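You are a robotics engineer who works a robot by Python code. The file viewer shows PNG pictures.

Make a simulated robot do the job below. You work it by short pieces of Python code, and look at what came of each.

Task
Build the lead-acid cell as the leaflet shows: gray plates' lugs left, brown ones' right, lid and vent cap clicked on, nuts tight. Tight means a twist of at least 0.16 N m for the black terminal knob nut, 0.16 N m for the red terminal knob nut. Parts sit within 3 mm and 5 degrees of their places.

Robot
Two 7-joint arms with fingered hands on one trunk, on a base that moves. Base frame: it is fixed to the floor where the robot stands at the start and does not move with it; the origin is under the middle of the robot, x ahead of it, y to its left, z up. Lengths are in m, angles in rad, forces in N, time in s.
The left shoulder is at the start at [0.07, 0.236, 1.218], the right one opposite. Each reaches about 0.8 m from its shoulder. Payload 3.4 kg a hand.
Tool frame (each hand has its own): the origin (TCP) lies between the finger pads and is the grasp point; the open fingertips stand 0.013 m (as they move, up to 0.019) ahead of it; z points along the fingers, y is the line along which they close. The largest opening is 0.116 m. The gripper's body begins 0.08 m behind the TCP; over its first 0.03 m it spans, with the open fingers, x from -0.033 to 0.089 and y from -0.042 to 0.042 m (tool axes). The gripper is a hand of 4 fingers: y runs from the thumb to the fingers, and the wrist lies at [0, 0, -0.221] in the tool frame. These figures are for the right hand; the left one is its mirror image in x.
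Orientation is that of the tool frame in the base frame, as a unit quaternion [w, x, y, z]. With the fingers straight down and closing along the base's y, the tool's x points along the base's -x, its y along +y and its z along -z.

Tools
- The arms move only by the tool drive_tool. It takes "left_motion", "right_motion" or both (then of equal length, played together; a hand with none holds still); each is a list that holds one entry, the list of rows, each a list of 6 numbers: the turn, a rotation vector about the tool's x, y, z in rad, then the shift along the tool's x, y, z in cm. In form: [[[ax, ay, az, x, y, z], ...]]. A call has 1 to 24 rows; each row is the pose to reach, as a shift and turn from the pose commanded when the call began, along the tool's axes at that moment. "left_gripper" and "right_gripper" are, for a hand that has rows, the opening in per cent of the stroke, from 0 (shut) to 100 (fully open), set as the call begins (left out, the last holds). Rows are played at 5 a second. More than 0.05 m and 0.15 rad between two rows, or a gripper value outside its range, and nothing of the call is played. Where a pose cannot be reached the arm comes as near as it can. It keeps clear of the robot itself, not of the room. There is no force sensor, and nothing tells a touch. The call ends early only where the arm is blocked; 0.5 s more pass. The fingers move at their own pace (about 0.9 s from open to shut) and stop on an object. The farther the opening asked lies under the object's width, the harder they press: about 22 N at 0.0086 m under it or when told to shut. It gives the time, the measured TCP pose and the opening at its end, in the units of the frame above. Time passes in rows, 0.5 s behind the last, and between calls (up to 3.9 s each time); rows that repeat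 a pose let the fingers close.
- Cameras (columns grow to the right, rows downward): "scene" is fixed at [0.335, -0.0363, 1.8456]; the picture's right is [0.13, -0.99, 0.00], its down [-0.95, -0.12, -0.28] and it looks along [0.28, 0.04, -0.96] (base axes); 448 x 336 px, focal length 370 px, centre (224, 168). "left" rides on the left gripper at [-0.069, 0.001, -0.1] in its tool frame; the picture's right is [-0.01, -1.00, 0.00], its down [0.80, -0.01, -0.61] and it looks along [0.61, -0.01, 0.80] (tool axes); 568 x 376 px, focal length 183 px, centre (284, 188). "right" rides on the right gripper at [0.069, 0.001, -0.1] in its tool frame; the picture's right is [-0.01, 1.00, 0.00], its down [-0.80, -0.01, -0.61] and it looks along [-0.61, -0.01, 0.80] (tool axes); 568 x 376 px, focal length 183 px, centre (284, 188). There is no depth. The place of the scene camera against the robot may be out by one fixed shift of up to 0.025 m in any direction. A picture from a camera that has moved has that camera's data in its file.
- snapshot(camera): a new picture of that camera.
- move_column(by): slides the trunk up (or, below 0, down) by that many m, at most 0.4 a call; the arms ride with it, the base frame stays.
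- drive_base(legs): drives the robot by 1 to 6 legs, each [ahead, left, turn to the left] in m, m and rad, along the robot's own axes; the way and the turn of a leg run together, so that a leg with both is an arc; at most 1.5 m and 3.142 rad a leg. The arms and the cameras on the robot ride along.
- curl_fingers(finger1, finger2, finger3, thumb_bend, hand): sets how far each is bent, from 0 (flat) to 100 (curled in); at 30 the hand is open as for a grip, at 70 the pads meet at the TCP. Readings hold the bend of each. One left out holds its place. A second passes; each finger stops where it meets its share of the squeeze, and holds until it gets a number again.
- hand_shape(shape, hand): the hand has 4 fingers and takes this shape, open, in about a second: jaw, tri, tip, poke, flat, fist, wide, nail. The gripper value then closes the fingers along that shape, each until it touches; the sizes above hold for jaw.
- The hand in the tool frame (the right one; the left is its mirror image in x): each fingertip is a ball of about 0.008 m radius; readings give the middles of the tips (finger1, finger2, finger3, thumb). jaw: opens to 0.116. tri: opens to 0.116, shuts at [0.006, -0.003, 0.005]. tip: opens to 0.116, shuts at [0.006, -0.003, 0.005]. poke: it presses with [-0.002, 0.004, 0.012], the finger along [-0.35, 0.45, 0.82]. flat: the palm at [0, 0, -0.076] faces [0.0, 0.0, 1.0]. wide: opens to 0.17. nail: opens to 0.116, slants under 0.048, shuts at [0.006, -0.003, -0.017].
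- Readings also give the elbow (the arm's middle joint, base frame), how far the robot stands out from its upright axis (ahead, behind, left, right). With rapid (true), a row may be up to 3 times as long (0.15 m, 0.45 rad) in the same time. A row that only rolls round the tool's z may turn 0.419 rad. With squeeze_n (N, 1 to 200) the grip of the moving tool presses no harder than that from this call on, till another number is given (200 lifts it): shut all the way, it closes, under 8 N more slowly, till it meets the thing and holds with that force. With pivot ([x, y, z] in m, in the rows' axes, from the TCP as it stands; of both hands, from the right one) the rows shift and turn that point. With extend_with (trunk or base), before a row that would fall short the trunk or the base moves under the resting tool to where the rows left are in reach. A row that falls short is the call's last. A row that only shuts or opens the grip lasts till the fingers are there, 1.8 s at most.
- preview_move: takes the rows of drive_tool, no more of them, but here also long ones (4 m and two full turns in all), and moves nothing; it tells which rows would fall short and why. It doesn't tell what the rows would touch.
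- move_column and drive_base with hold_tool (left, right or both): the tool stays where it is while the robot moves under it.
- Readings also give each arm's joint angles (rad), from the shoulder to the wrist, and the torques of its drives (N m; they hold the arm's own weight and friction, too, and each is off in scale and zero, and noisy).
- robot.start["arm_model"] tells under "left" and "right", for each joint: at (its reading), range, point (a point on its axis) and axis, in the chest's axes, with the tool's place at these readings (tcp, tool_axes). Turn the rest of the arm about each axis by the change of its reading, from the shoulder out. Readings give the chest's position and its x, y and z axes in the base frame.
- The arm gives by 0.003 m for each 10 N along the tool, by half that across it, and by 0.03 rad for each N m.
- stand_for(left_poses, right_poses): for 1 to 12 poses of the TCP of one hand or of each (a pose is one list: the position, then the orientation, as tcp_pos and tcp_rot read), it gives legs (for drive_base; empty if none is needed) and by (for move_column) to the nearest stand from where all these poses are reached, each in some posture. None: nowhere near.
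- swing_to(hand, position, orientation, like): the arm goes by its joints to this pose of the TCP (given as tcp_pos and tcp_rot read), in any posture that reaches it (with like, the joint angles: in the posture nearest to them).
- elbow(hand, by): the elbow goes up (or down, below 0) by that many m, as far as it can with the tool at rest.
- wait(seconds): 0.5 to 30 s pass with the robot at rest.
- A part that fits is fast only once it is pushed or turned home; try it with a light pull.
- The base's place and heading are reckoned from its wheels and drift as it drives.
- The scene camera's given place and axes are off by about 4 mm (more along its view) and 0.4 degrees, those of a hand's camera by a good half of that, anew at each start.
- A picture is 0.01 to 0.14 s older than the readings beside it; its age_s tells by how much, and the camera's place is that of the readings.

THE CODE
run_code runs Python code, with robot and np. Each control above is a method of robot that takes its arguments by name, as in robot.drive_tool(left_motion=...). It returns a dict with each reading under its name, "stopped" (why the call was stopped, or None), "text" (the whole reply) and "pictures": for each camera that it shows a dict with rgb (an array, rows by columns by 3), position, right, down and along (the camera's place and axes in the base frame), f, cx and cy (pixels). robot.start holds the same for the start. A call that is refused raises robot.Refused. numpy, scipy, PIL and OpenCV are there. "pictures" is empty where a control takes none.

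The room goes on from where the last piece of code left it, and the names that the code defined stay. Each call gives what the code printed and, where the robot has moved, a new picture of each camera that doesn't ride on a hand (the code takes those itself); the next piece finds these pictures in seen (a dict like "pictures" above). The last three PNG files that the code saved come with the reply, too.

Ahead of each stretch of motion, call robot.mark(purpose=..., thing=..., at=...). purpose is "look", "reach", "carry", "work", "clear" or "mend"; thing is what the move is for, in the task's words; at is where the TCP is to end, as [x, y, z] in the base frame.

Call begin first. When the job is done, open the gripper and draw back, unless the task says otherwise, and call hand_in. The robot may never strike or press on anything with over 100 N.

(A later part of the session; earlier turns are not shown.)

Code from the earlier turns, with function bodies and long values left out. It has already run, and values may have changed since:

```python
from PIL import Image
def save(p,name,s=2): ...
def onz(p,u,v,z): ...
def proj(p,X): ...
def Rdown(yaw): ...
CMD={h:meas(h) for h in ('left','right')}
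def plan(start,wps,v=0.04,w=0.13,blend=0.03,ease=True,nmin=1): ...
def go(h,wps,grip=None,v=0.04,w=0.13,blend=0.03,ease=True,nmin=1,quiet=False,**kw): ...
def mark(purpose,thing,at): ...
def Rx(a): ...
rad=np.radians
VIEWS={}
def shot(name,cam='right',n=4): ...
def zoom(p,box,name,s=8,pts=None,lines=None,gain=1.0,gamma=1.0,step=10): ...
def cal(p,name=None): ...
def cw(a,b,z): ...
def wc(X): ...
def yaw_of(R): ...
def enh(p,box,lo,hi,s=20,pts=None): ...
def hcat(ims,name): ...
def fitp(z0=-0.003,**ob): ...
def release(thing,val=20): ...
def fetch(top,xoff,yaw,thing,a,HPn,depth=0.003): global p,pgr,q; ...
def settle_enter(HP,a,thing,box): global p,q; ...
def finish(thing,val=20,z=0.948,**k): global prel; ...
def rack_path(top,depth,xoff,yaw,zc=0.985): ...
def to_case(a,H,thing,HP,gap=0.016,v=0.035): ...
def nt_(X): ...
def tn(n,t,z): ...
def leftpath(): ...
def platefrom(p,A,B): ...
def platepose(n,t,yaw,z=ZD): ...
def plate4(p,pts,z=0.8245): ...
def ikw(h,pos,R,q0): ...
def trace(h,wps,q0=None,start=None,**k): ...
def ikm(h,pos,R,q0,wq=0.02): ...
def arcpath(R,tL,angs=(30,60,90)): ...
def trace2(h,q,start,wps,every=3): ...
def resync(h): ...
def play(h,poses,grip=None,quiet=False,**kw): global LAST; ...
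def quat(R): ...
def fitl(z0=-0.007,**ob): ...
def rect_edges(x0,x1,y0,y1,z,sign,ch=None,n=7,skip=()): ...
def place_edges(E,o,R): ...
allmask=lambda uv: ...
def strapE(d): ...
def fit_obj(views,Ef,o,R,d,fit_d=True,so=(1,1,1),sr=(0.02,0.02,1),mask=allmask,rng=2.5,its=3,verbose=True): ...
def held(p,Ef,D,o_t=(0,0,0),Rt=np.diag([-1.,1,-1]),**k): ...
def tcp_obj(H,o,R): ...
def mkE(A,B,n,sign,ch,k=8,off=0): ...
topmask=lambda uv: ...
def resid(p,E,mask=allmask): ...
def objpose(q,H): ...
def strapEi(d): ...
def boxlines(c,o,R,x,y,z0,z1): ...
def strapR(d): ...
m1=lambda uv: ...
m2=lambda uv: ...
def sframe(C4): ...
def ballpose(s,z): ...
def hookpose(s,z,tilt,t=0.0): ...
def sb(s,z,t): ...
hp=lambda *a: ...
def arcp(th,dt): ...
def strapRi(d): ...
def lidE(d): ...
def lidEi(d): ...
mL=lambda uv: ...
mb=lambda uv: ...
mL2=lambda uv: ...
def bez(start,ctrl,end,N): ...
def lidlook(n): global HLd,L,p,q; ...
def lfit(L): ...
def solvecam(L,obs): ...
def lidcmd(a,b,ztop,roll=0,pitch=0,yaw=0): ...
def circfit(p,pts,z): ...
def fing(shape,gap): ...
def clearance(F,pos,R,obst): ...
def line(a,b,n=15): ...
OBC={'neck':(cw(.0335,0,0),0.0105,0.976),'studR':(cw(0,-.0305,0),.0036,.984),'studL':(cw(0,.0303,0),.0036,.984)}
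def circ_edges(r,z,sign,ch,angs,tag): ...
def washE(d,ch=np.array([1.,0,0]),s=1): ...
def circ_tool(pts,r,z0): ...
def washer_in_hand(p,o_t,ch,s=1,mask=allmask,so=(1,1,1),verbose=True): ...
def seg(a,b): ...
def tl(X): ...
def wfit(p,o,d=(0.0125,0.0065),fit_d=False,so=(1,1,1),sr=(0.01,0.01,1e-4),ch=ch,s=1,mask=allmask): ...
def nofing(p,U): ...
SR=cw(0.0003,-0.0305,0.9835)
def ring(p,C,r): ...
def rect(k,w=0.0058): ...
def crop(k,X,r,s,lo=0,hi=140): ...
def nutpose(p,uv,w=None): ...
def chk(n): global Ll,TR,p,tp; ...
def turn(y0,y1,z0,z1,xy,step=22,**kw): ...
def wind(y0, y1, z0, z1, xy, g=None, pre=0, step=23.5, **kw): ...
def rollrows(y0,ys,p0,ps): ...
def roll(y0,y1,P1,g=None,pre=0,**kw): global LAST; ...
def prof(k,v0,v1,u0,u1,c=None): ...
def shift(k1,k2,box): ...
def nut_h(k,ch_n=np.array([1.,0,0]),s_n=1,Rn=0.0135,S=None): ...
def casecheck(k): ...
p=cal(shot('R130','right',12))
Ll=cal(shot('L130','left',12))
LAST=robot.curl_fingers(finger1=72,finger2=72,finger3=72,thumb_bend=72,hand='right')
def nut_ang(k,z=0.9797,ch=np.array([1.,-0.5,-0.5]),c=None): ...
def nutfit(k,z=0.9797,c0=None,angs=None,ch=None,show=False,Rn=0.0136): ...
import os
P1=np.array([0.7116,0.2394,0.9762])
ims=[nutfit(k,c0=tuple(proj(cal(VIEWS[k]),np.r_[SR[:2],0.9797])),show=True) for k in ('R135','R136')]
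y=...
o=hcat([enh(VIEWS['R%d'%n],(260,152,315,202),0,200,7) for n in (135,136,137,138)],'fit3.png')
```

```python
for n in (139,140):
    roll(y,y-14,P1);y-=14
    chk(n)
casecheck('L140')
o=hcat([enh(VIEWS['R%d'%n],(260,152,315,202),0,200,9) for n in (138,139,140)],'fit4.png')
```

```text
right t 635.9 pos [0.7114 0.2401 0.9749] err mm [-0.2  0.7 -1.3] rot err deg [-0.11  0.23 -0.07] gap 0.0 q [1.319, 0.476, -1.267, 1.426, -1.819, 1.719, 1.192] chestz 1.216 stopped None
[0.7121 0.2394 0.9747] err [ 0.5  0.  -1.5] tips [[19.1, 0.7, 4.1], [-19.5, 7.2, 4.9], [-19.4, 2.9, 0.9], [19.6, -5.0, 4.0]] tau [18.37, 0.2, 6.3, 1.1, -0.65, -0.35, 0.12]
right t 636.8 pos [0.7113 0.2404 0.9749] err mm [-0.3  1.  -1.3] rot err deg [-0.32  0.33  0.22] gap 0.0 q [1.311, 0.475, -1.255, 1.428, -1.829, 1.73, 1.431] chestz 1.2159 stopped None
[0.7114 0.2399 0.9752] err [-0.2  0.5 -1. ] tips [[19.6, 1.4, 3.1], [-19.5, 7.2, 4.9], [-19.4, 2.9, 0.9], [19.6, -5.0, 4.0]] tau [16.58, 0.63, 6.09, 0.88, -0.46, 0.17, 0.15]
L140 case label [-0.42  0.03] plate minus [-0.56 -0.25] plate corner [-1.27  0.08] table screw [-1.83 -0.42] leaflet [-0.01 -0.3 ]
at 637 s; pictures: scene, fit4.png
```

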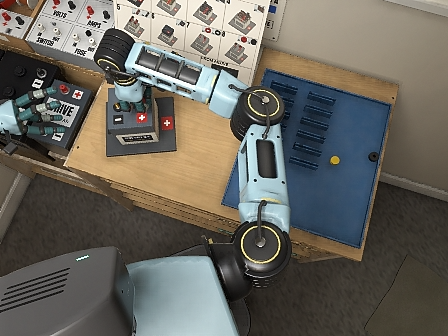

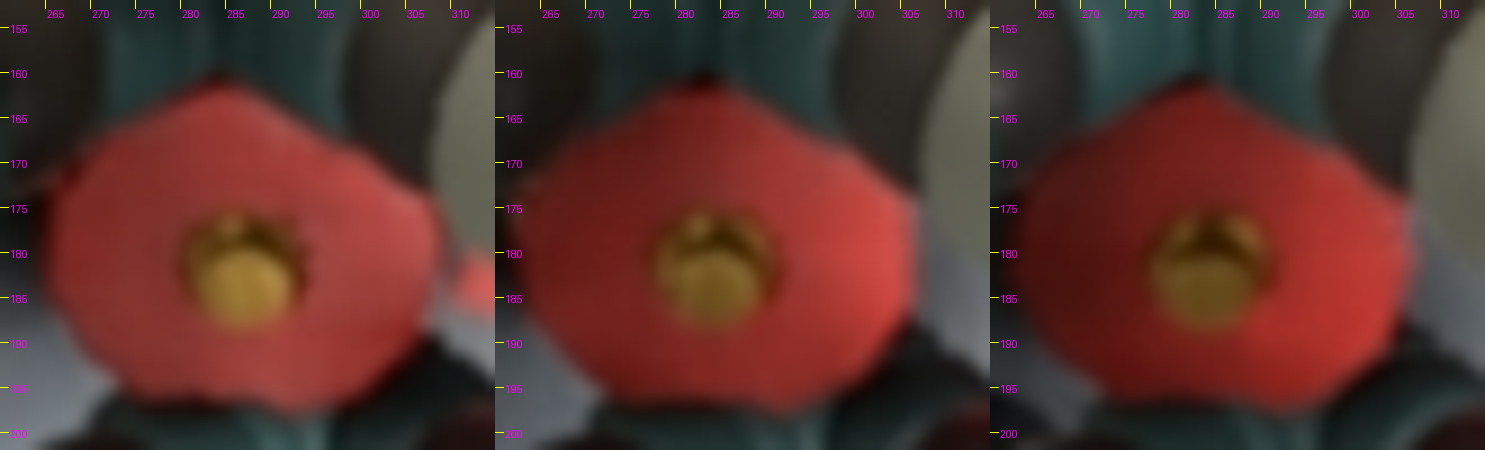

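```python
CN=np.array([0.7118,0.2396,0.9785])     # commanded nut axis
def pinchpose(yaw,sx=-0.019,C=None): 
    C=CN if C is None else C;R=Rdown(rad(yaw));return (C-R@[sx,0,0],R)
y=88
mark('work','red terminal knob nut',pinchpose(y)[0])
P0=CMD['right'][0];Tp=pinchpose(y)
poses=[(P0+(Tp[0]-P0)*t+[0,0,dz],Tp[1]) for t,dz in ((0.05,0.001),(0.3,0.002),(0.65,0.0015),(0.92,0.0005),(1,0))]
play('right',poses,grip=27)
chk(141)
im=nutfit('R141',c0=tuple(proj(p,np.r_[SR[:2],0.9797])),angs=np.arange(-80,81,3))
print(tl(np.r_[SR[:2],0.9797]))
hcat([enh(p,(240,160,335,235),0,200,9),enh(Ll,(225,40,300,125),0,220,8)],'z.png')
```

```text
right t 638.1 pos [0.712  0.2217 0.9783] err mm [ 0.9  1.1 -0.2] rot err deg [-0.32  0.17 -0.11] gap 0.0326 q [1.3, 0.541, -1.243, 1.501, -1.819, 1.738, 1.443] chestz 1.2159 stopped None
[0.7118 0.2221 0.9775] err [ 0.6  1.5 -1. ] tips [[18.6, 23.8, 4.3], [-18.9, 24.3, 4.4], [-19.1, -24.1, 5.5], [18.8, -25.0, 4.4]] tau [16.36, 1.06, 6.3, 1.85, 0.12, 0.26, 0.0]
R141 yaw 87.9 world phase 3.9 in hand 6.0 R 13.82 c [  0.5 -29.1] cost 0.30
[-17.4  -0.1  -2.2]
at 638 s; pictures: scene, z.png
```

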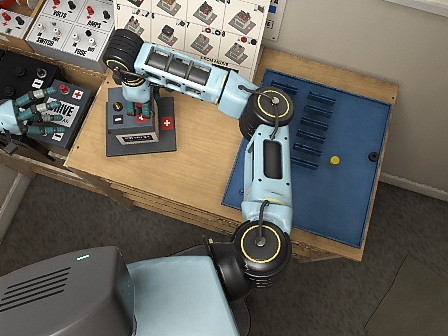

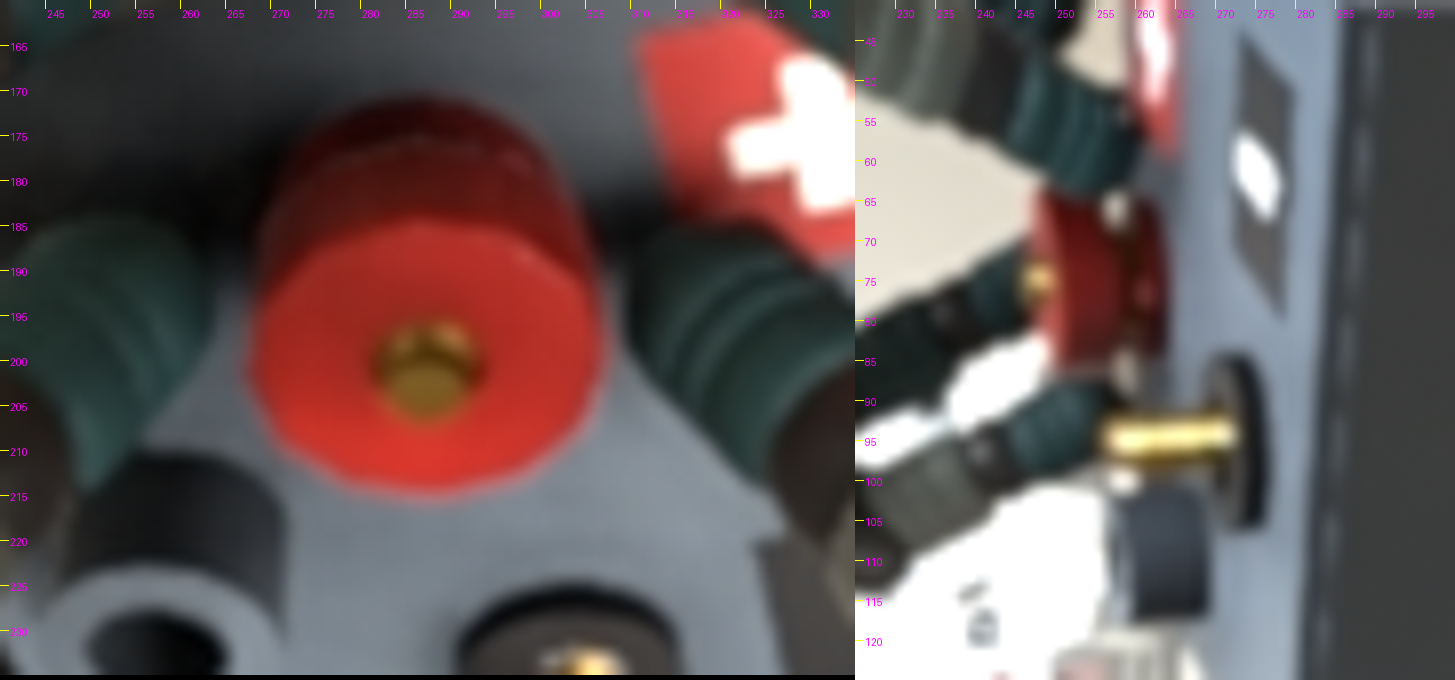

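```python
for k in ('L131','L138','L140','L141'):
    casecheck(k);print('   lid',shift('L102',k,(268,45,300,110))[0],'lid side',shift('L102',k,(285,45,335,140))[0],'meter',shift('L102',k,(262,222,335,285))[0],np.round(VIEWS[k]['position'],4))
print('plus',[np.round(wc(onz(p,u,v,0.96)),4) for u,v in((310.7,164.8),)])
hcat([enh(VIEWS[k],(240,10,345,150),0,220,5) for k in ('L102','L131','L141')],'fit5.png')
```

```text
L131 case label [-0.32 -0.16] plate minus [-0.44 -0.32] plate corner [-1.   -0.21] table screw [-1.31 -0.54] leaflet [-0.08 -0.22]
   lid [-0.2  -0.45] lid side [-0.35 -0.45] meter [-0.14 -0.33] [0.5456 0.4832 1.0262]
L138 case label [-0.22 -0.16] plate minus [-0.33 -0.3 ] plate corner [-0.65 -0.23] table screw [-0.95 -0.54] leaflet [-0.03 -0.21]
   lid [-0.14 -0.45] lid side [-0.27 -0.44] meter [-0.08 -0.27] [0.5455 0.4836 1.0273]
L140 case label [-0.42  0.03] plate minus [-0.56 -0.25] plate corner [-1.27  0.08] table screw [-1.83 -0.42] leaflet [-0.01 -0.3 ]
   lid [-0.17 -0.36] lid side [-0.4  -0.31] meter [-0.09 -0.4 ] [0.545  0.484  1.0273]
L141 case label [-0.74 -0.19] plate minus [-0.57 -0.33] plate corner [-1.17 -0.2 ] table screw [-1.59 -0.59] leaflet [-0.1  -0.29]
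   lid [-1.51 -0.35] lid side [-1.38 -0.21] meter [-0.19 -0.34] [0.5453 0.484  1.0272]
plus [array([-0.0207, -0.0415,  0.96  ])]
at 638 s; pictures: fit5.png
```

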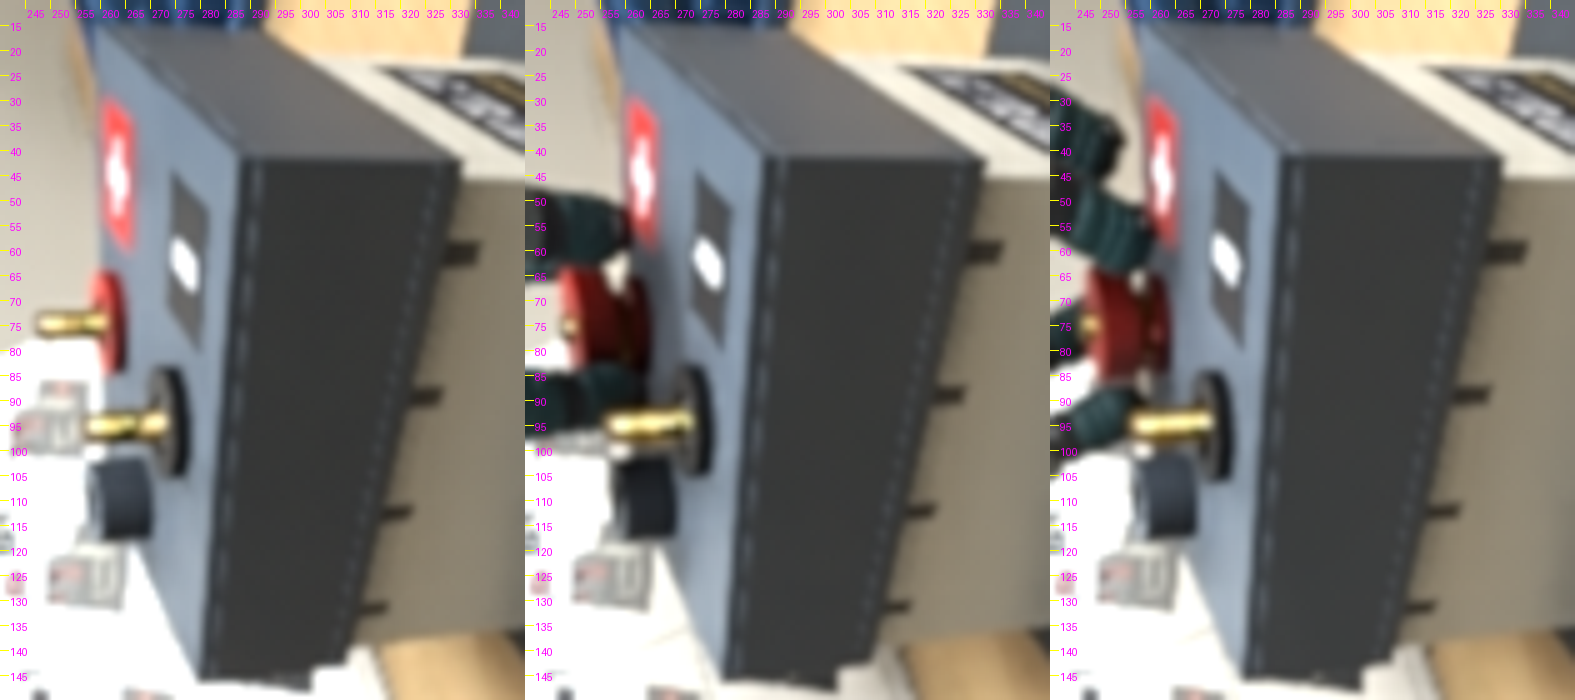

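```python
B=dict(far_corner=(252,8,275,28),plus=(259,26,270,60),minus=(270,42,284,82),near_front=(283,34,300,52),near_low=(322,34,340,52),back_top=(274,135,292,152),back_low=(296,132,315,152),neck=(258,103,274,121),bar2=(322,84,332,94),stud=(252,90,268,99))
for k in ('L131','L138','L139','L140','L141'):
    o=[]
    for nm,b in B.items():
        try:o.append('%s %s'%(nm,shift('L102',k,b)[0]))
        except Exception as e:o.append(nm+' x')
    print(k,'; '.join(o))
print([k for k,v in VIEWS.items() if v.get('cam')=='left'][:60])
```

```text
L131 far_corner [ 0.26 -0.24]; plus [ 0.22 -1.18]; minus [-0.24 -0.22]; near_front [-0.35  0.3 ]; near_low [-0.54 -0.23]; back_top [0.19 0.  ]; back_low [-0.24  0.01]; neck [-0.41 -0.44]; bar2 [-0.72 -0.31]; stud x
L138 far_corner [ 0.25 -0.36]; plus [ 0.05 -0.82]; minus [-0.17 -0.26]; near_front [-0.22  0.01]; near_low [-0.47 -0.24]; back_top [ 0.12 -0.05]; back_low [-0.04 -0.08]; neck [-0.37 -0.15]; bar2 [-0.58 -0.29]; stud [-0.15 -0.05]
L139 far_corner [0.59 0.64]; plus [-0.01 -0.3 ]; minus [-0.08  0.24]; near_front [-0.12  0.75]; near_low [-0.3   0.44]; back_top [0.37 0.12]; back_low [0.08 0.07]; neck [-0.21  0.03]; bar2 [-0.6   0.11]; stud [0.24 0.52]
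L140 far_corner [0.45 0.04]; plus [ 0.09 -0.31]; minus [-0.19 -0.07]; near_front [-0.22  0.5 ]; near_low [-0.48  0.05]; back_top [ 0.1  -0.07]; back_low [-0.01 -0.09]; neck [-0.32 -0.17]; bar2 [-0.62 -0.22]; stud [0.51 0.35]
L141 far_corner [ 0.2 -0.5]; plus [-0.41 -0.84]; minus [-1.71 -0.95]; near_front [-1.9  -0.42]; near_low [-1.65 -0.47]; back_top [-0.94 -0.2 ]; back_low [-0.42 -0.27]; neck [-1.18 -0.24]; bar2 [-0.74 -0.31]; stud x
['L0', 'L1', 'tmp', 'tmpL', 'L2', 'L2b', 'L3', 'L4', 'L5', 'L6', 'L7', 'L8', 'L9', 'L10', 'L11', 'L12', 'L13', 'L14', 'L15', 'L16', 'L17', 'L18', 'L19', 'L20', 'L21', 'L58', 'L59', 'L60', 'L61', 'L62', 'L63', 'L64', 'L65', 'L67', 'L79', 'L80', 'L88', 'L89', 'L90', 'L92', 'L98', 'L99', 'L100', 'L102', 'L110', 'L111', 'L112', 'L113', 'L114', 'L115', 'L116', 'L117', 'L118', 'L119', 'L120', 'L121', 'L122', 'L123', 'L124', 'L125']
at 638 s; pictures: none, as the robot has not moved
```

```python
for k in ('L58','L59','L60','L61','L62','L63','L64','L65','L67','L79','L80','L102','L141'):
    o=[]
    for nm in ('far_corner','near_front','near_low','back_top','back_low','bar2'):
        try:o.append('%s %s'%(nm,shift('L102',k,B[nm])[0]))
        except Exception as e:o.append(nm+' x')
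    print(k,np.round(VIEWS[k]['position'],4),'; '.join(o))
o=Image.new('RGB',(420*4,560*2))
for i,k in enumerate(('L60','L61','L62','L63','L64','L65','L67','L141')):o.paste(enh(VIEWS[k],(240,10,345,150),0,220,4),((i%4)*420,(i//4)*560))
o.save('fit6.png')
```

```text
L58 [0.544  0.4831 1.026 ] far_corner [1.51 3.08]; near_front [0.44 0.7 ]; near_low [-5.54  1.52]; back_top [-0.09  0.57]; back_low [-0.5  -1.08]; bar2 [-0.07  0.98]
L59 [0.5451 0.4854 1.0264] far_corner [ -1.33 -11.22]; near_front x; near_low [-8.58 -0.13]; back_top x; back_low [-1.08 -1.02]; bar2 [-0.55 -0.17]
L60 [0.5452 0.4829 1.026 ] far_corner [ 0.49 -0.93]; near_front x; near_low [-8.88  0.42]; back_top x; back_low [-1.11 -0.87]; bar2 [-0.48  0.29]
L61 [0.5456 0.4834 1.0259] far_corner [-0.1  -1.02]; near_front [-7.83 -0.79]; near_low [-6.45 -0.97]; back_top [-5.   -0.14]; back_low [-1.26 -0.49]; bar2 [-0.47 -0.53]
L62 [0.5447 0.4833 1.0261] far_corner [0.54 0.69]; near_front [-1.95  0.56]; near_low [-1.63  0.37]; back_top [-1.23 -0.33]; back_low [-0.38 -0.04]; bar2 [-0.56  0.1 ]
L63 [0.5421 0.4857 1.026 ] far_corner [0.88 1.4 ]; near_front [-0.2   2.23]; near_low [-0.62  1.6 ]; back_top [0.02 0.17]; back_low [0.19 0.1 ]; bar2 [-0.51  0.77]
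L64 [0.5455 0.4842 1.0256] far_corner [ 0.06 -0.74]; near_front [-0.36 -0.09]; near_low [-0.49 -0.5 ]; back_top [-0.23 -0.42]; back_low [-0.17 -0.29]; bar2 [-0.66 -0.58]
L65 [0.5456 0.4843 1.0255] far_corner [ 0.36 -0.21]; near_front [-0.6  -0.73]; near_low [-0.42 -0.71]; back_top [-0.32 -0.52]; back_low [-0.25 -0.38]; bar2 [-0.53 -0.79]
L67 [0.5464 0.484  1.0273] far_corner [0.03 0.04]; near_front [-0.17 -0.05]; near_low [-0.32 -0.21]; back_top [-0.03 -0.14]; back_low [-0.04 -0.16]; bar2 [-0.5  -0.22]
L79 [0.5448 0.4846 1.0261] far_corner [0.34 0.02]; near_front [-0.47  0.37]; near_low [-0.57 -0.17]; back_top [-0.54 -0.34]; back_low [-0.2  -0.31]; bar2 [-0.79 -0.37]
L80 [0.5448 0.4846 1.0261] far_corner [0.34 0.02]; near_front [-0.43  0.49]; near_low [-0.56 -0.17]; back_top [-0.54 -0.33]; back_low [-0.19 -0.31]; bar2 [-0.77 -0.38]
L102 [0.5453 0.4836 1.0263] far_corner [0. 0.]; near_front [-0.  0.]; near_low [-0. -0.]; back_top [-0. -0.]; back_low [-0.  0.]; bar2 [ 0. -0.]
L141 [0.5453 0.484  1.0272] far_corner [ 0.2 -0.5]; near_front [-1.9  -0.42]; near_low [-1.65 -0.47]; back_top [-0.94 -0.2 ]; back_low [-0.42 -0.27]; bar2 [-0.74 -0.31]
at 638 s; pictures: fit6.png
```

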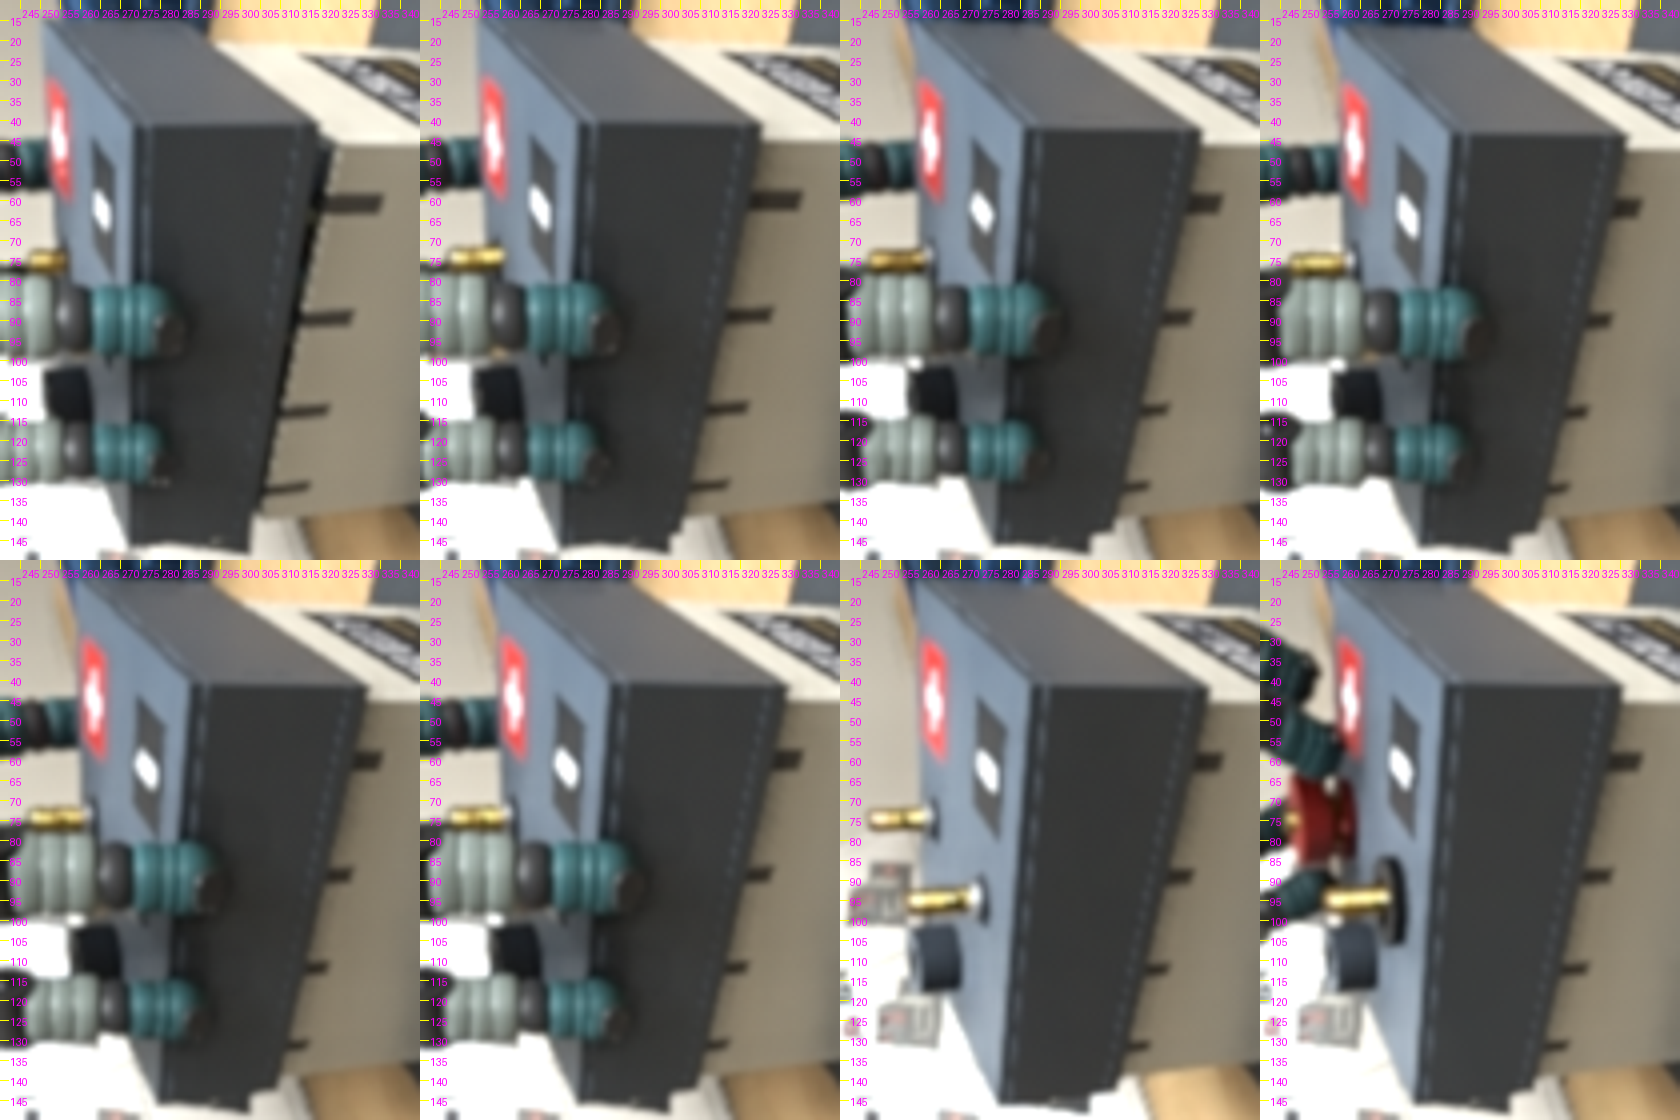

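```python
print(LAST['text'][:60],LAST['right_tcp_pos'],LAST['right_finger_gap'],CMD['right'][0])
Ll=cal(shot('L142','left',16));p=cal(shot('R142','right',12));tp,TR=p['te']
def edge_u(k,v0,v1,u0,u1,c=None):
    a=prof(k,v0,v1,u0,u1,c);g=np.abs(np.diff(a));i=int(np.argmax(g));lo,hi=max(i-2,0),min(i+3,len(g));w=np.maximum(g[lo:hi]-0.15*g[i],0)
    return round(float(u0+1+(np.arange(lo,hi)*w).sum()/w.sum()),2)
def edge_v(k,u0,u1,v0,v1,c=None):
    a=np.array(VIEWS[k]['rgb'],float)[v0:v1,u0:u1].mean(1);a=a.mean(1) if c is None else a[:,c]
    g=np.abs(np.diff(a));i=int(np.argmax(g));lo,hi=max(i-2,0),min(i+3,len(g));w=np.maximum(g[lo:hi]-0.15*g[i],0)
    return round(float(v0+1+(np.arange(lo,hi)*w).sum()/w.sum()),2)
print('view  skirt-near-front  skirt-near-mid skirt-near-back | skirt front: far, mid | bar ends | far top edge | L stud tip')
for k in ('L61','L62','L63','L64','L65','L67','L80','L102','L131','L138','L140','L141','L142'):
    print(k,edge_u(k,48,52,318,338),edge_u(k,98,102,308,326),edge_u(k,122,126,304,320),'|',edge_v(k,298,301,15,30),edge_v(k,314,317,26,38),'|',edge_u(k,59,62,332,342),edge_u(k,88,90,324,334),'|',edge_u(k,20,24,254,264),'|',edge_u(k,93,96,251,261,0))
save(p,'r142.png',2);save(Ll,'l142.png',2)
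```

```text
time_s: 638.1
left_tcp_pos: [0.6501, 0.4328, 0.9945]
left_tc [0.712, 0.2217, 0.9783] 0.0326 [0.7111 0.2206 0.9785]
view  skirt-near-front  skirt-near-mid skirt-near-back | skirt front: far, mid | bar ends | far top edge | L stud tip
L61 325.3 314.49 309.54 | 22.9 33.66 | 335.13 327.84 | 261.46 | 256.43
L62 330.07 318.33 312.95 | 21.87 32.23 | 335.45 328.1 | 257.84 | 257.02
L63 331.48 319.76 314.09 | 22.05 32.58 | 335.49 328.13 | 258.26 | 253.23
L64 331.23 319.4 313.84 | 20.27 30.54 | 335.25 327.87 | 258.12 | 256.95
L65 331.15 319.29 313.9 | 20.06 30.3 | 335.21 327.78 | 258.05 | 256.95
L67 331.48 319.82 313.98 | 20.5 30.61 | 335.54 328.12 | 258.43 | 257.72
L80 331.18 319.31 313.85 | 20.52 30.8 | 335.26 327.87 | 258.34 | 252.42
L102 331.6 320.0 314.18 | 20.48 30.69 | 335.77 328.45 | 258.42 | 257.62
L131 331.33 319.46 313.92 | 20.55 30.78 | 335.35 327.87 | 258.1 | 256.77
L138 331.21 319.56 314.03 | 20.5 30.6 | 335.53 328.1 | 257.94 | 257.59
L140 331.36 319.44 313.91 | 20.57 31.05 | 335.33 327.88 | 258.15 | 257.66
L141 330.03 318.44 313.05 | 21.05 31.2 | 335.22 327.87 | 258.1 | 256.52
L142 330.05 318.44 313.0 | 21.06 31.2 | 335.23 327.88 | 258.07 | 256.52
at 638 s; pictures: r142.png, l142.png
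```

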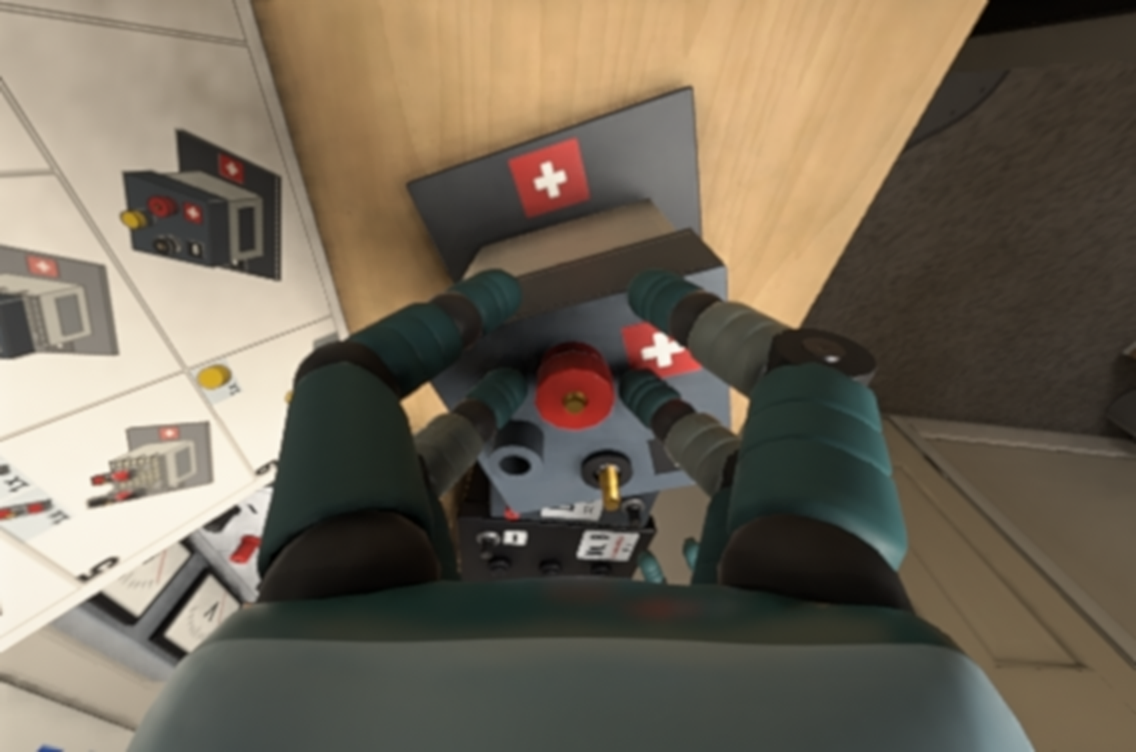

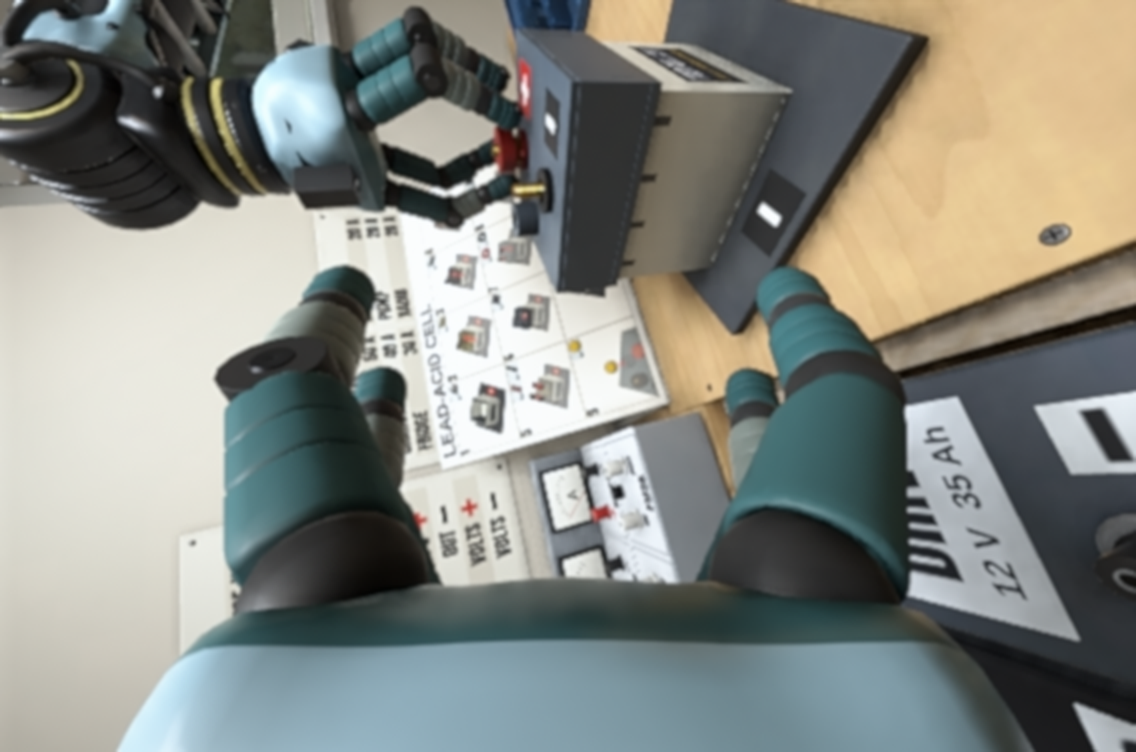

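```python
for k in ('R60','R61','R62','R63','R64','R65','R66','R67'):
    if k in VIEWS:
        q=cal(VIEWS[k]);print(k,np.round(wc(q['te'][0]),4),round(float(np.degrees(yaw_of(q['te'][1]))),1),np.round(q['tips']*1e3,1).tolist())
print(robot.start.keys() if hasattr(robot.start,'keys') else None)
o=Image.new('RGB',(568*2,376*2))
for i,k in enumerate([k for k in ('R62','R63','R65','R66') if k in VIEWS]):o.paste(Image.fromarray(np.array(VIEWS[k]['rgb']).astype(np.uint8)),((i%2)*568,(i//2)*376))
o.save('fit7.png')
```

```text
R60 [-0.0006 -0.0018  0.9714] 13.5 [[19.1, 61.8, 6.6], [-19.0, 61.2, 6.0], [-18.8, -60.9, 5.5], [18.9, -60.7, 5.1]]
R61 [-0.0011  0.0018  0.9679] 13.6 [[19.1, 61.8, 6.6], [-19.0, 61.2, 6.0], [-18.8, -60.9, 5.5], [18.9, -60.7, 5.1]]
R62 [-0.0007 -0.0006  0.9611] 13.5 [[19.1, 61.8, 6.6], [-19.0, 61.2, 6.0], [-19.2, -62.1, 6.3], [18.9, -60.7, 5.1]]
R63 [-0.0011  0.0006  0.9594] 13.5 [[19.1, 61.8, 6.6], [-19.0, 61.2, 6.0], [-19.2, -62.1, 6.3], [18.9, -60.7, 5.1]]
R64 [-0.0001  0.0004  0.9606] 13.5 [[19.1, 61.8, 6.6], [-19.0, 61.2, 6.0], [-18.7, -60.8, 6.4], [18.9, -60.7, 5.1]]
R65 [-0.0001  0.0004  0.961 ] 13.4 [[19.1, 61.8, 6.6], [-19.0, 61.2, 6.0], [-18.7, -60.8, 6.4], [18.9, -60.7, 5.1]]
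R66 [-0.0013  0.0005  1.0192] 13.5 [[18.9, 64.5, 4.8], [-19.3, 65.5, 5.5], [-19.3, -65.2, 5.5], [19.3, -64.5, 5.1]]
R67 [-0.0243 -0.1684  0.9994] 9.9 [[19.2, 25.7, -17.7], [-18.7, 24.6, -17.0], [-19.6, -25.2, -17.7], [18.9, -24.8, -17.2]]
dict_keys(['stopped', 'text', 'time_s', 'left_tcp_pos', 'left_tcp_rot', 'left_finger_gap', 'left_shape', 'left_bend', 'left_fingertips', 'left_joint angles', 'left_joint torques', 'left_elbow', 'right_tcp_pos', 'right_tcp_rot', 'right_finger_gap', 'right_shape', 'right_bend', 'right_fingertips', 'right_joint angles', 'right_joint torques', 'right_elbow', 'trunk travel left (down, up)', 'robot x, y, heading', 'stands out', 'chest position', 'chest axes', 'pictures', 'arm_model'])
at 638 s; pictures: fit7.png
```

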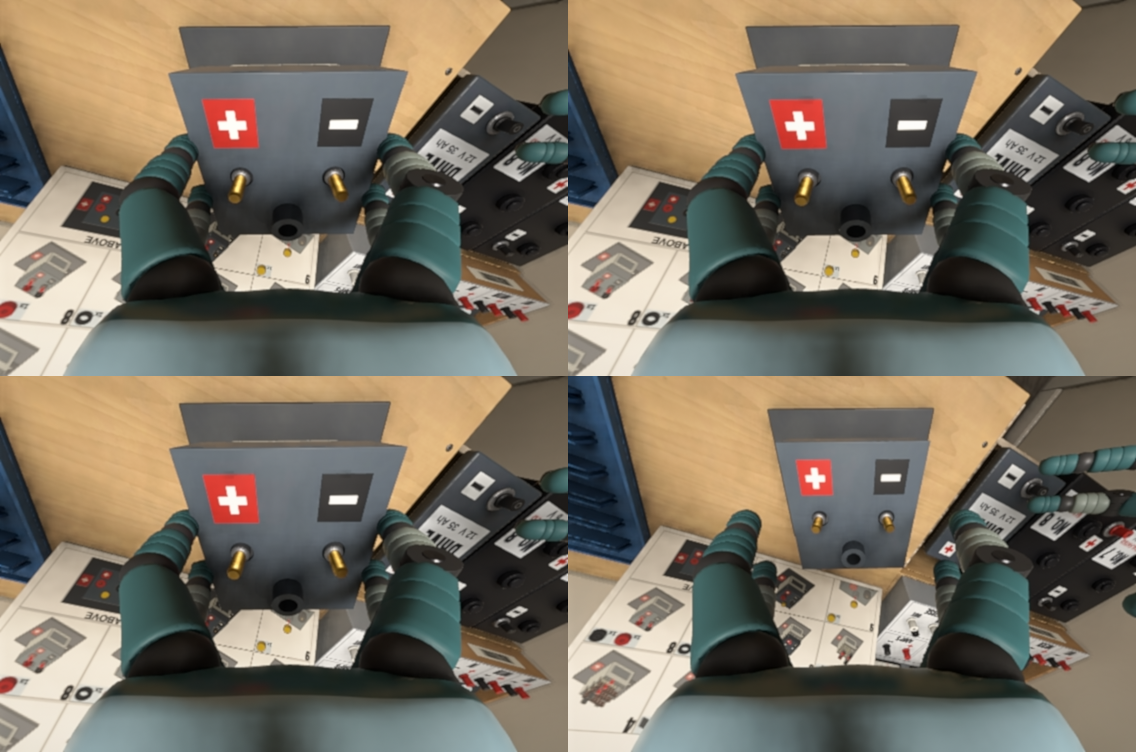

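```python
R13=Rdown(rad(13.45));P0=CMD['right'][0].copy()
T=cw(0,0,0.982)
mark('mend','lid',cw(0,0,0.9605))
go('right',[(P0+[0,0,0.026],CMD['right'][1],0.012)],ease=True,quiet=True)
poses=plan(CMD['right'],[(cw(0,0,1.006),R13,0.02),(T,R13,0.012)],w=0.145,blend=0.008)
print(len(poses),[float(clearance(fing('jaw',116),x[0],x[1],dict(OBC,nut=(SR[:2],0.0145,0.9835)))[0]) for x in poses])
play('right',poses,grip=100)
chk(143)
def lidoff(p):
    # lid top corners in this front view
    return [np.round(proj(p,cw(a,b,0.960)),1) for a,b in ((-0.058,-0.056),(-0.058,0.056),(0.058,0.056),(0.058,-0.056))]
L=lidoff(p);zoom(p,(130,20,450,270),'fit8.png',4,lines=[L+[L[0]]],step=20)
print(wc(tp))
```

```text
13 [42.2, 44.7, 44.3, 34.2, 25.9, 20.4, 18.7, 20.7, 25.5, 23.5, 18.1, 16.1, 15.4]
right t 642.5 pos [0.7046 0.2702 0.9813] err mm [-0.5  1.1 -0.7] rot err deg [-0.38  0.3  -0.01] gap 0.1158 q [1.293, 0.351, -1.19, 1.323, -1.897, 1.777, 2.731] chestz 1.2159 stopped None
[0.7044 0.2703 0.9808] err [-0.7  1.2 -1.2] tips [[19.4, 66.0, 5.2], [-18.5, 66.1, 4.6], [-19.7, -65.9, 6.0], [19.0, -65.8, 5.4]] tau [17.48, 0.62, 5.65, 1.92, -0.05, 0.1, -0.05]
[-0.0004  0.0013  0.9808]
at 642 s; pictures: scene, fit8.png
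```

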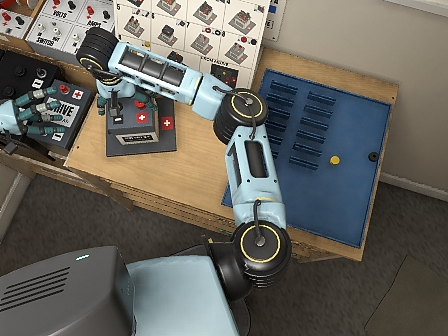

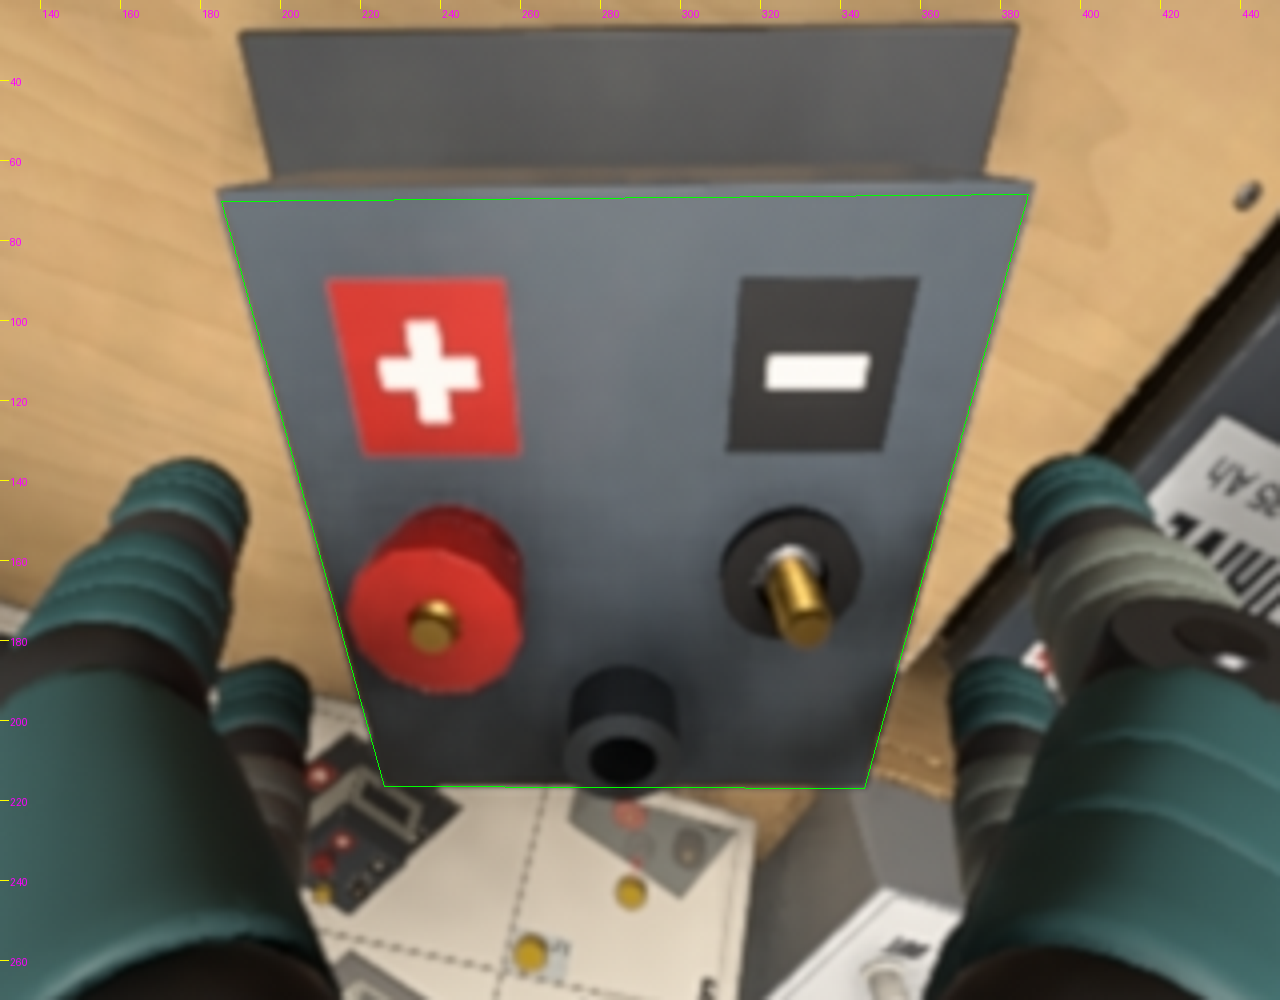

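```python
def lidlvl(k):
    b1=edge_u(k,59,62,332,342);b2=edge_u(k,88,90,324,334)
    r=(round(edge_u(k,48,52,318,338)-b1+4.05,2),round(edge_u(k,98,102,308,326)-b2+8.43,2),round(edge_u(k,20,24,254,264)-0.6*(b2-127.9-200)-258.1,2))
    print(k,'lid (px, minus = up): left front %.2f left mid %.2f right front %.2f'%r);return r
for k in ('L62','L63','L65','L102','L140','L142','L143'):lidlvl(k)
T=cw(0,-0.0008,0.9615)
go('right',[(cw(0,-0.001,0.974),R13,0.006),(T,R13,0.005)],blend=0.003)
chk(144);print(wc(tp));lidlvl('L144')
play('right',[CMD['right']]*2,grip=0,squeeze_n=200)
chk(145);print(wc(tp));lidlvl('L145')
```

```text
L62 lid (px, minus = up): left front -1.33 left mid -1.34 right front -0.38
L63 lid (px, minus = up): left front 0.04 left mid 0.06 right front 0.02
L65 lid (px, minus = up): left front -0.01 left mid -0.06 right front 0.02
L102 lid (px, minus = up): left front -0.12 left mid -0.02 right front -0.01
L140 lid (px, minus = up): left front 0.08 left mid -0.01 right front 0.06
L142 lid (px, minus = up): left front -1.13 left mid -1.01 right front -0.02
L143 lid (px, minus = up): left front -1.13 left mid -1.00 right front -0.31
right t 644.0 pos [0.7043 0.2678 0.9595] err mm [-1.  -0.5 -2. ] rot err deg [-0.38  0.3   0.22] gap 0.1158 q [1.26, 0.356, -1.208, 1.321, -1.916, 1.738, 2.724] chestz 1.2159 stopped None
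[0.7051 0.2688 0.9604] err [-0.2  0.4 -1.1] tips [[19.4, 66.0, 5.2], [-18.5, 66.1, 4.6], [-19.7, -65.9, 6.0], [19.0, -65.8, 5.4]] tau [17.0, 0.91, 5.77, 2.21, -0.03, 0.15, -0.01]
[-0.     -0.0003  0.9604]
L144 lid (px, minus = up): left front -1.11 left mid -1.01 right front -0.30
right t 644.9 pos [0.7052 0.2689 0.9613] err mm [-0.1  0.6 -0.2] rot err deg [-0.4   0.42 -0.01] gap 0.1122 q [1.262, 0.354, -1.208, 1.319, -1.916, 1.738, 2.724] chestz 1.216 stopped None
[0.7051 0.2689 0.961 ] err [-0.2  0.6 -0.5] tips [[18.8, 61.3, 6.7], [-19.1, 61.9, 6.6], [-19.0, -61.6, 6.1], [19.3, -61.8, 6.3]] tau [16.54, 0.01, 5.25, 1.97, 0.1, 0.21, -0.01]
[-0.     -0.0002  0.961 ]
L145 lid (px, minus = up): left front -1.09 left mid -0.99 right front -0.06
at 645 s; pictures: scene
```

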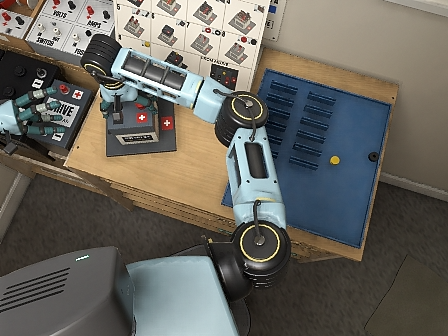

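```python
PL=CMD['right'][0].copy()
def push(dz,n):
    go('right',[(PL+[0,0,dz],R13,0.002)],quiet=True);chk(n);lidlvl('L%s'%n)
    print('   force about %.1f N (down +)'%((17.2-LAST['right_joint torques'][0])/0.47))
push(-0.005,146)
```

```text
[0.706  0.2689 0.9613] err [0.7 0.5 4.8] tips [[18.5, 62.4, 5.3], [-19.1, 61.9, 6.6], [-19.0, -61.6, 6.1], [19.3, -62.4, 5.9]] tau [10.42, 0.49, 2.72, 1.35, 0.1, -0.01, -0.05]
L146 lid (px, minus = up): left front -1.14 left mid -0.78 right front -0.33
   force about 14.4 N (down +)
at 646 s; pictures: scene
```

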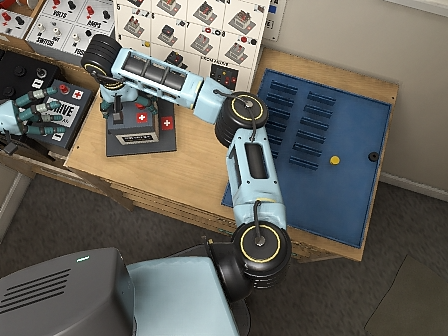

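```python
push(-0.0105,147)
```

```text
[0.7064 0.2691 0.9592] err [1.2 0.8 8.2] tips [[18.5, 62.4, 5.3], [-19.1, 61.9, 6.6], [-19.0, -61.6, 6.1], [18.8, -62.0, 5.1]] tau [4.37, -0.28, 0.14, -0.15, 0.53, 0.01, -0.07]
L147 lid (px, minus = up): left front 0.18 left mid -0.03 right front -0.11
   force about 27.3 N (down +)
at 647 s; pictures: scene
```

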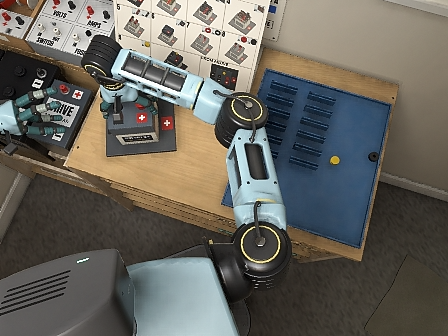

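```python
mark('work','lid',PL+[0,0,0.002])
go('right',[(PL+[0,0,0.002],R13,0.004)],quiet=True);chk(148);lidlvl('L148')
print('   force about %.1f N (down +)'%((17.2-LAST['right_joint torques'][0])/0.47))
```

```text
[0.7055 0.2697 0.9603] err [ 0.2  1.4 -3.2] tips [[18.4, 62.0, 5.5], [-19.1, 61.9, 6.6], [-19.0, -61.6, 6.1], [19.3, -60.8, 5.7]] tau [17.6, -0.07, 5.81, 3.04, 0.64, 0.41, -0.01]
L148 lid (px, minus = up): left front -0.07 left mid -0.18 right front -0.08
   force about -0.9 N (down +)
at 649 s; pictures: scene
```

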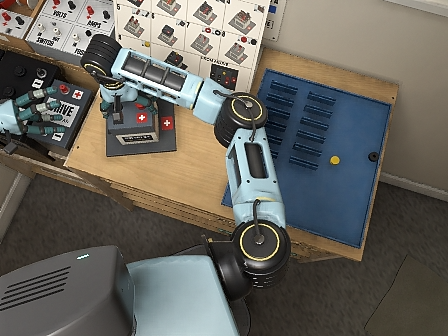

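```python
go('right',[(PL+[0,0,0.005],R13,0.002)],quiet=True);chk(149);lidlvl('L149')
print('   force about %.1f N (down +)'%((17.2-LAST['right_joint torques'][0])/0.47))
```

```text
[0.7059 0.2699 0.9613] err [ 0.6  1.6 -5.2] tips [[18.4, 62.0, 5.5], [-19.1, 61.9, 6.6], [-19.0, -61.6, 6.1], [19.3, -60.8, 5.7]] tau [25.22, 0.56, 9.09, 3.61, -0.27, 0.18, 0.03]
L149 lid (px, minus = up): left front 0.16 left mid -0.11 right front 0.08
   force about -17.1 N (down +)
at 649 s; pictures: scene
```

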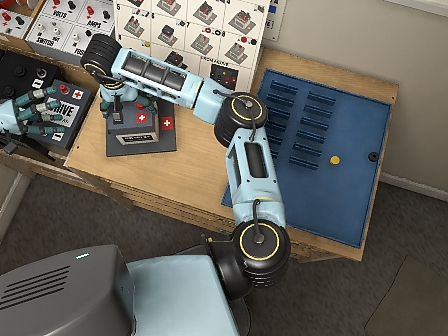

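```python
mark('clear','lid',cw(0,0,1.0))
go('right',[(PL+[0,0,-0.0005],R13,0.003)],quiet=True)
poses=[CMD['right']]+plan(CMD['right'],[(PL+[0,0,0.042],R13,0.014)])
play('right',poses,grip=100,quiet=True)
y=88;Tp=pinchpose(y)
mark('reach','red terminal knob nut',Tp[0])
go('right',[(Tp[0]+[0,0,0.026],Tp[1],0.02),(Tp[0]+[0,0,0.016],Tp[1],0.008)],grip=30,w=0.145,blend=0.005)
chk(150);lidlvl('L150')
X=np.r_[SR[:2],0.9800];print(tl(X))
zoom(p,(235,150,345,235),'z150.png',9,gain=1.3,step=5,lines=[ring(p,X,0.0137),ring(p,SR,0.0033)])
```

```text
right t 655.3 pos [0.7117 0.2202 0.9934] err mm [ 0.6 -0.4 -1.1] rot err deg [-0.24  0.09 -0.11] gap 0.0342 q [1.319, 0.541, -1.22, 1.51, -1.805, 1.775, 1.449] chestz 1.2144 stopped None
[0.7122 0.2204 0.9937] err [ 1.1 -0.3 -0.8] tips [[18.5, 24.6, 5.3], [-18.2, 24.7, 5.3], [-19.0, -25.6, 5.4], [18.3, -25.7, 4.8]] tau [16.17, 1.5, 5.86, 2.05, -0.13, 0.16, 0.01]
L150 lid (px, minus = up): left front 0.03 left mid 0.04 right front -0.08
[-19.2   0.4  13.6]
at 655 s; pictures: scene, z150.png
```

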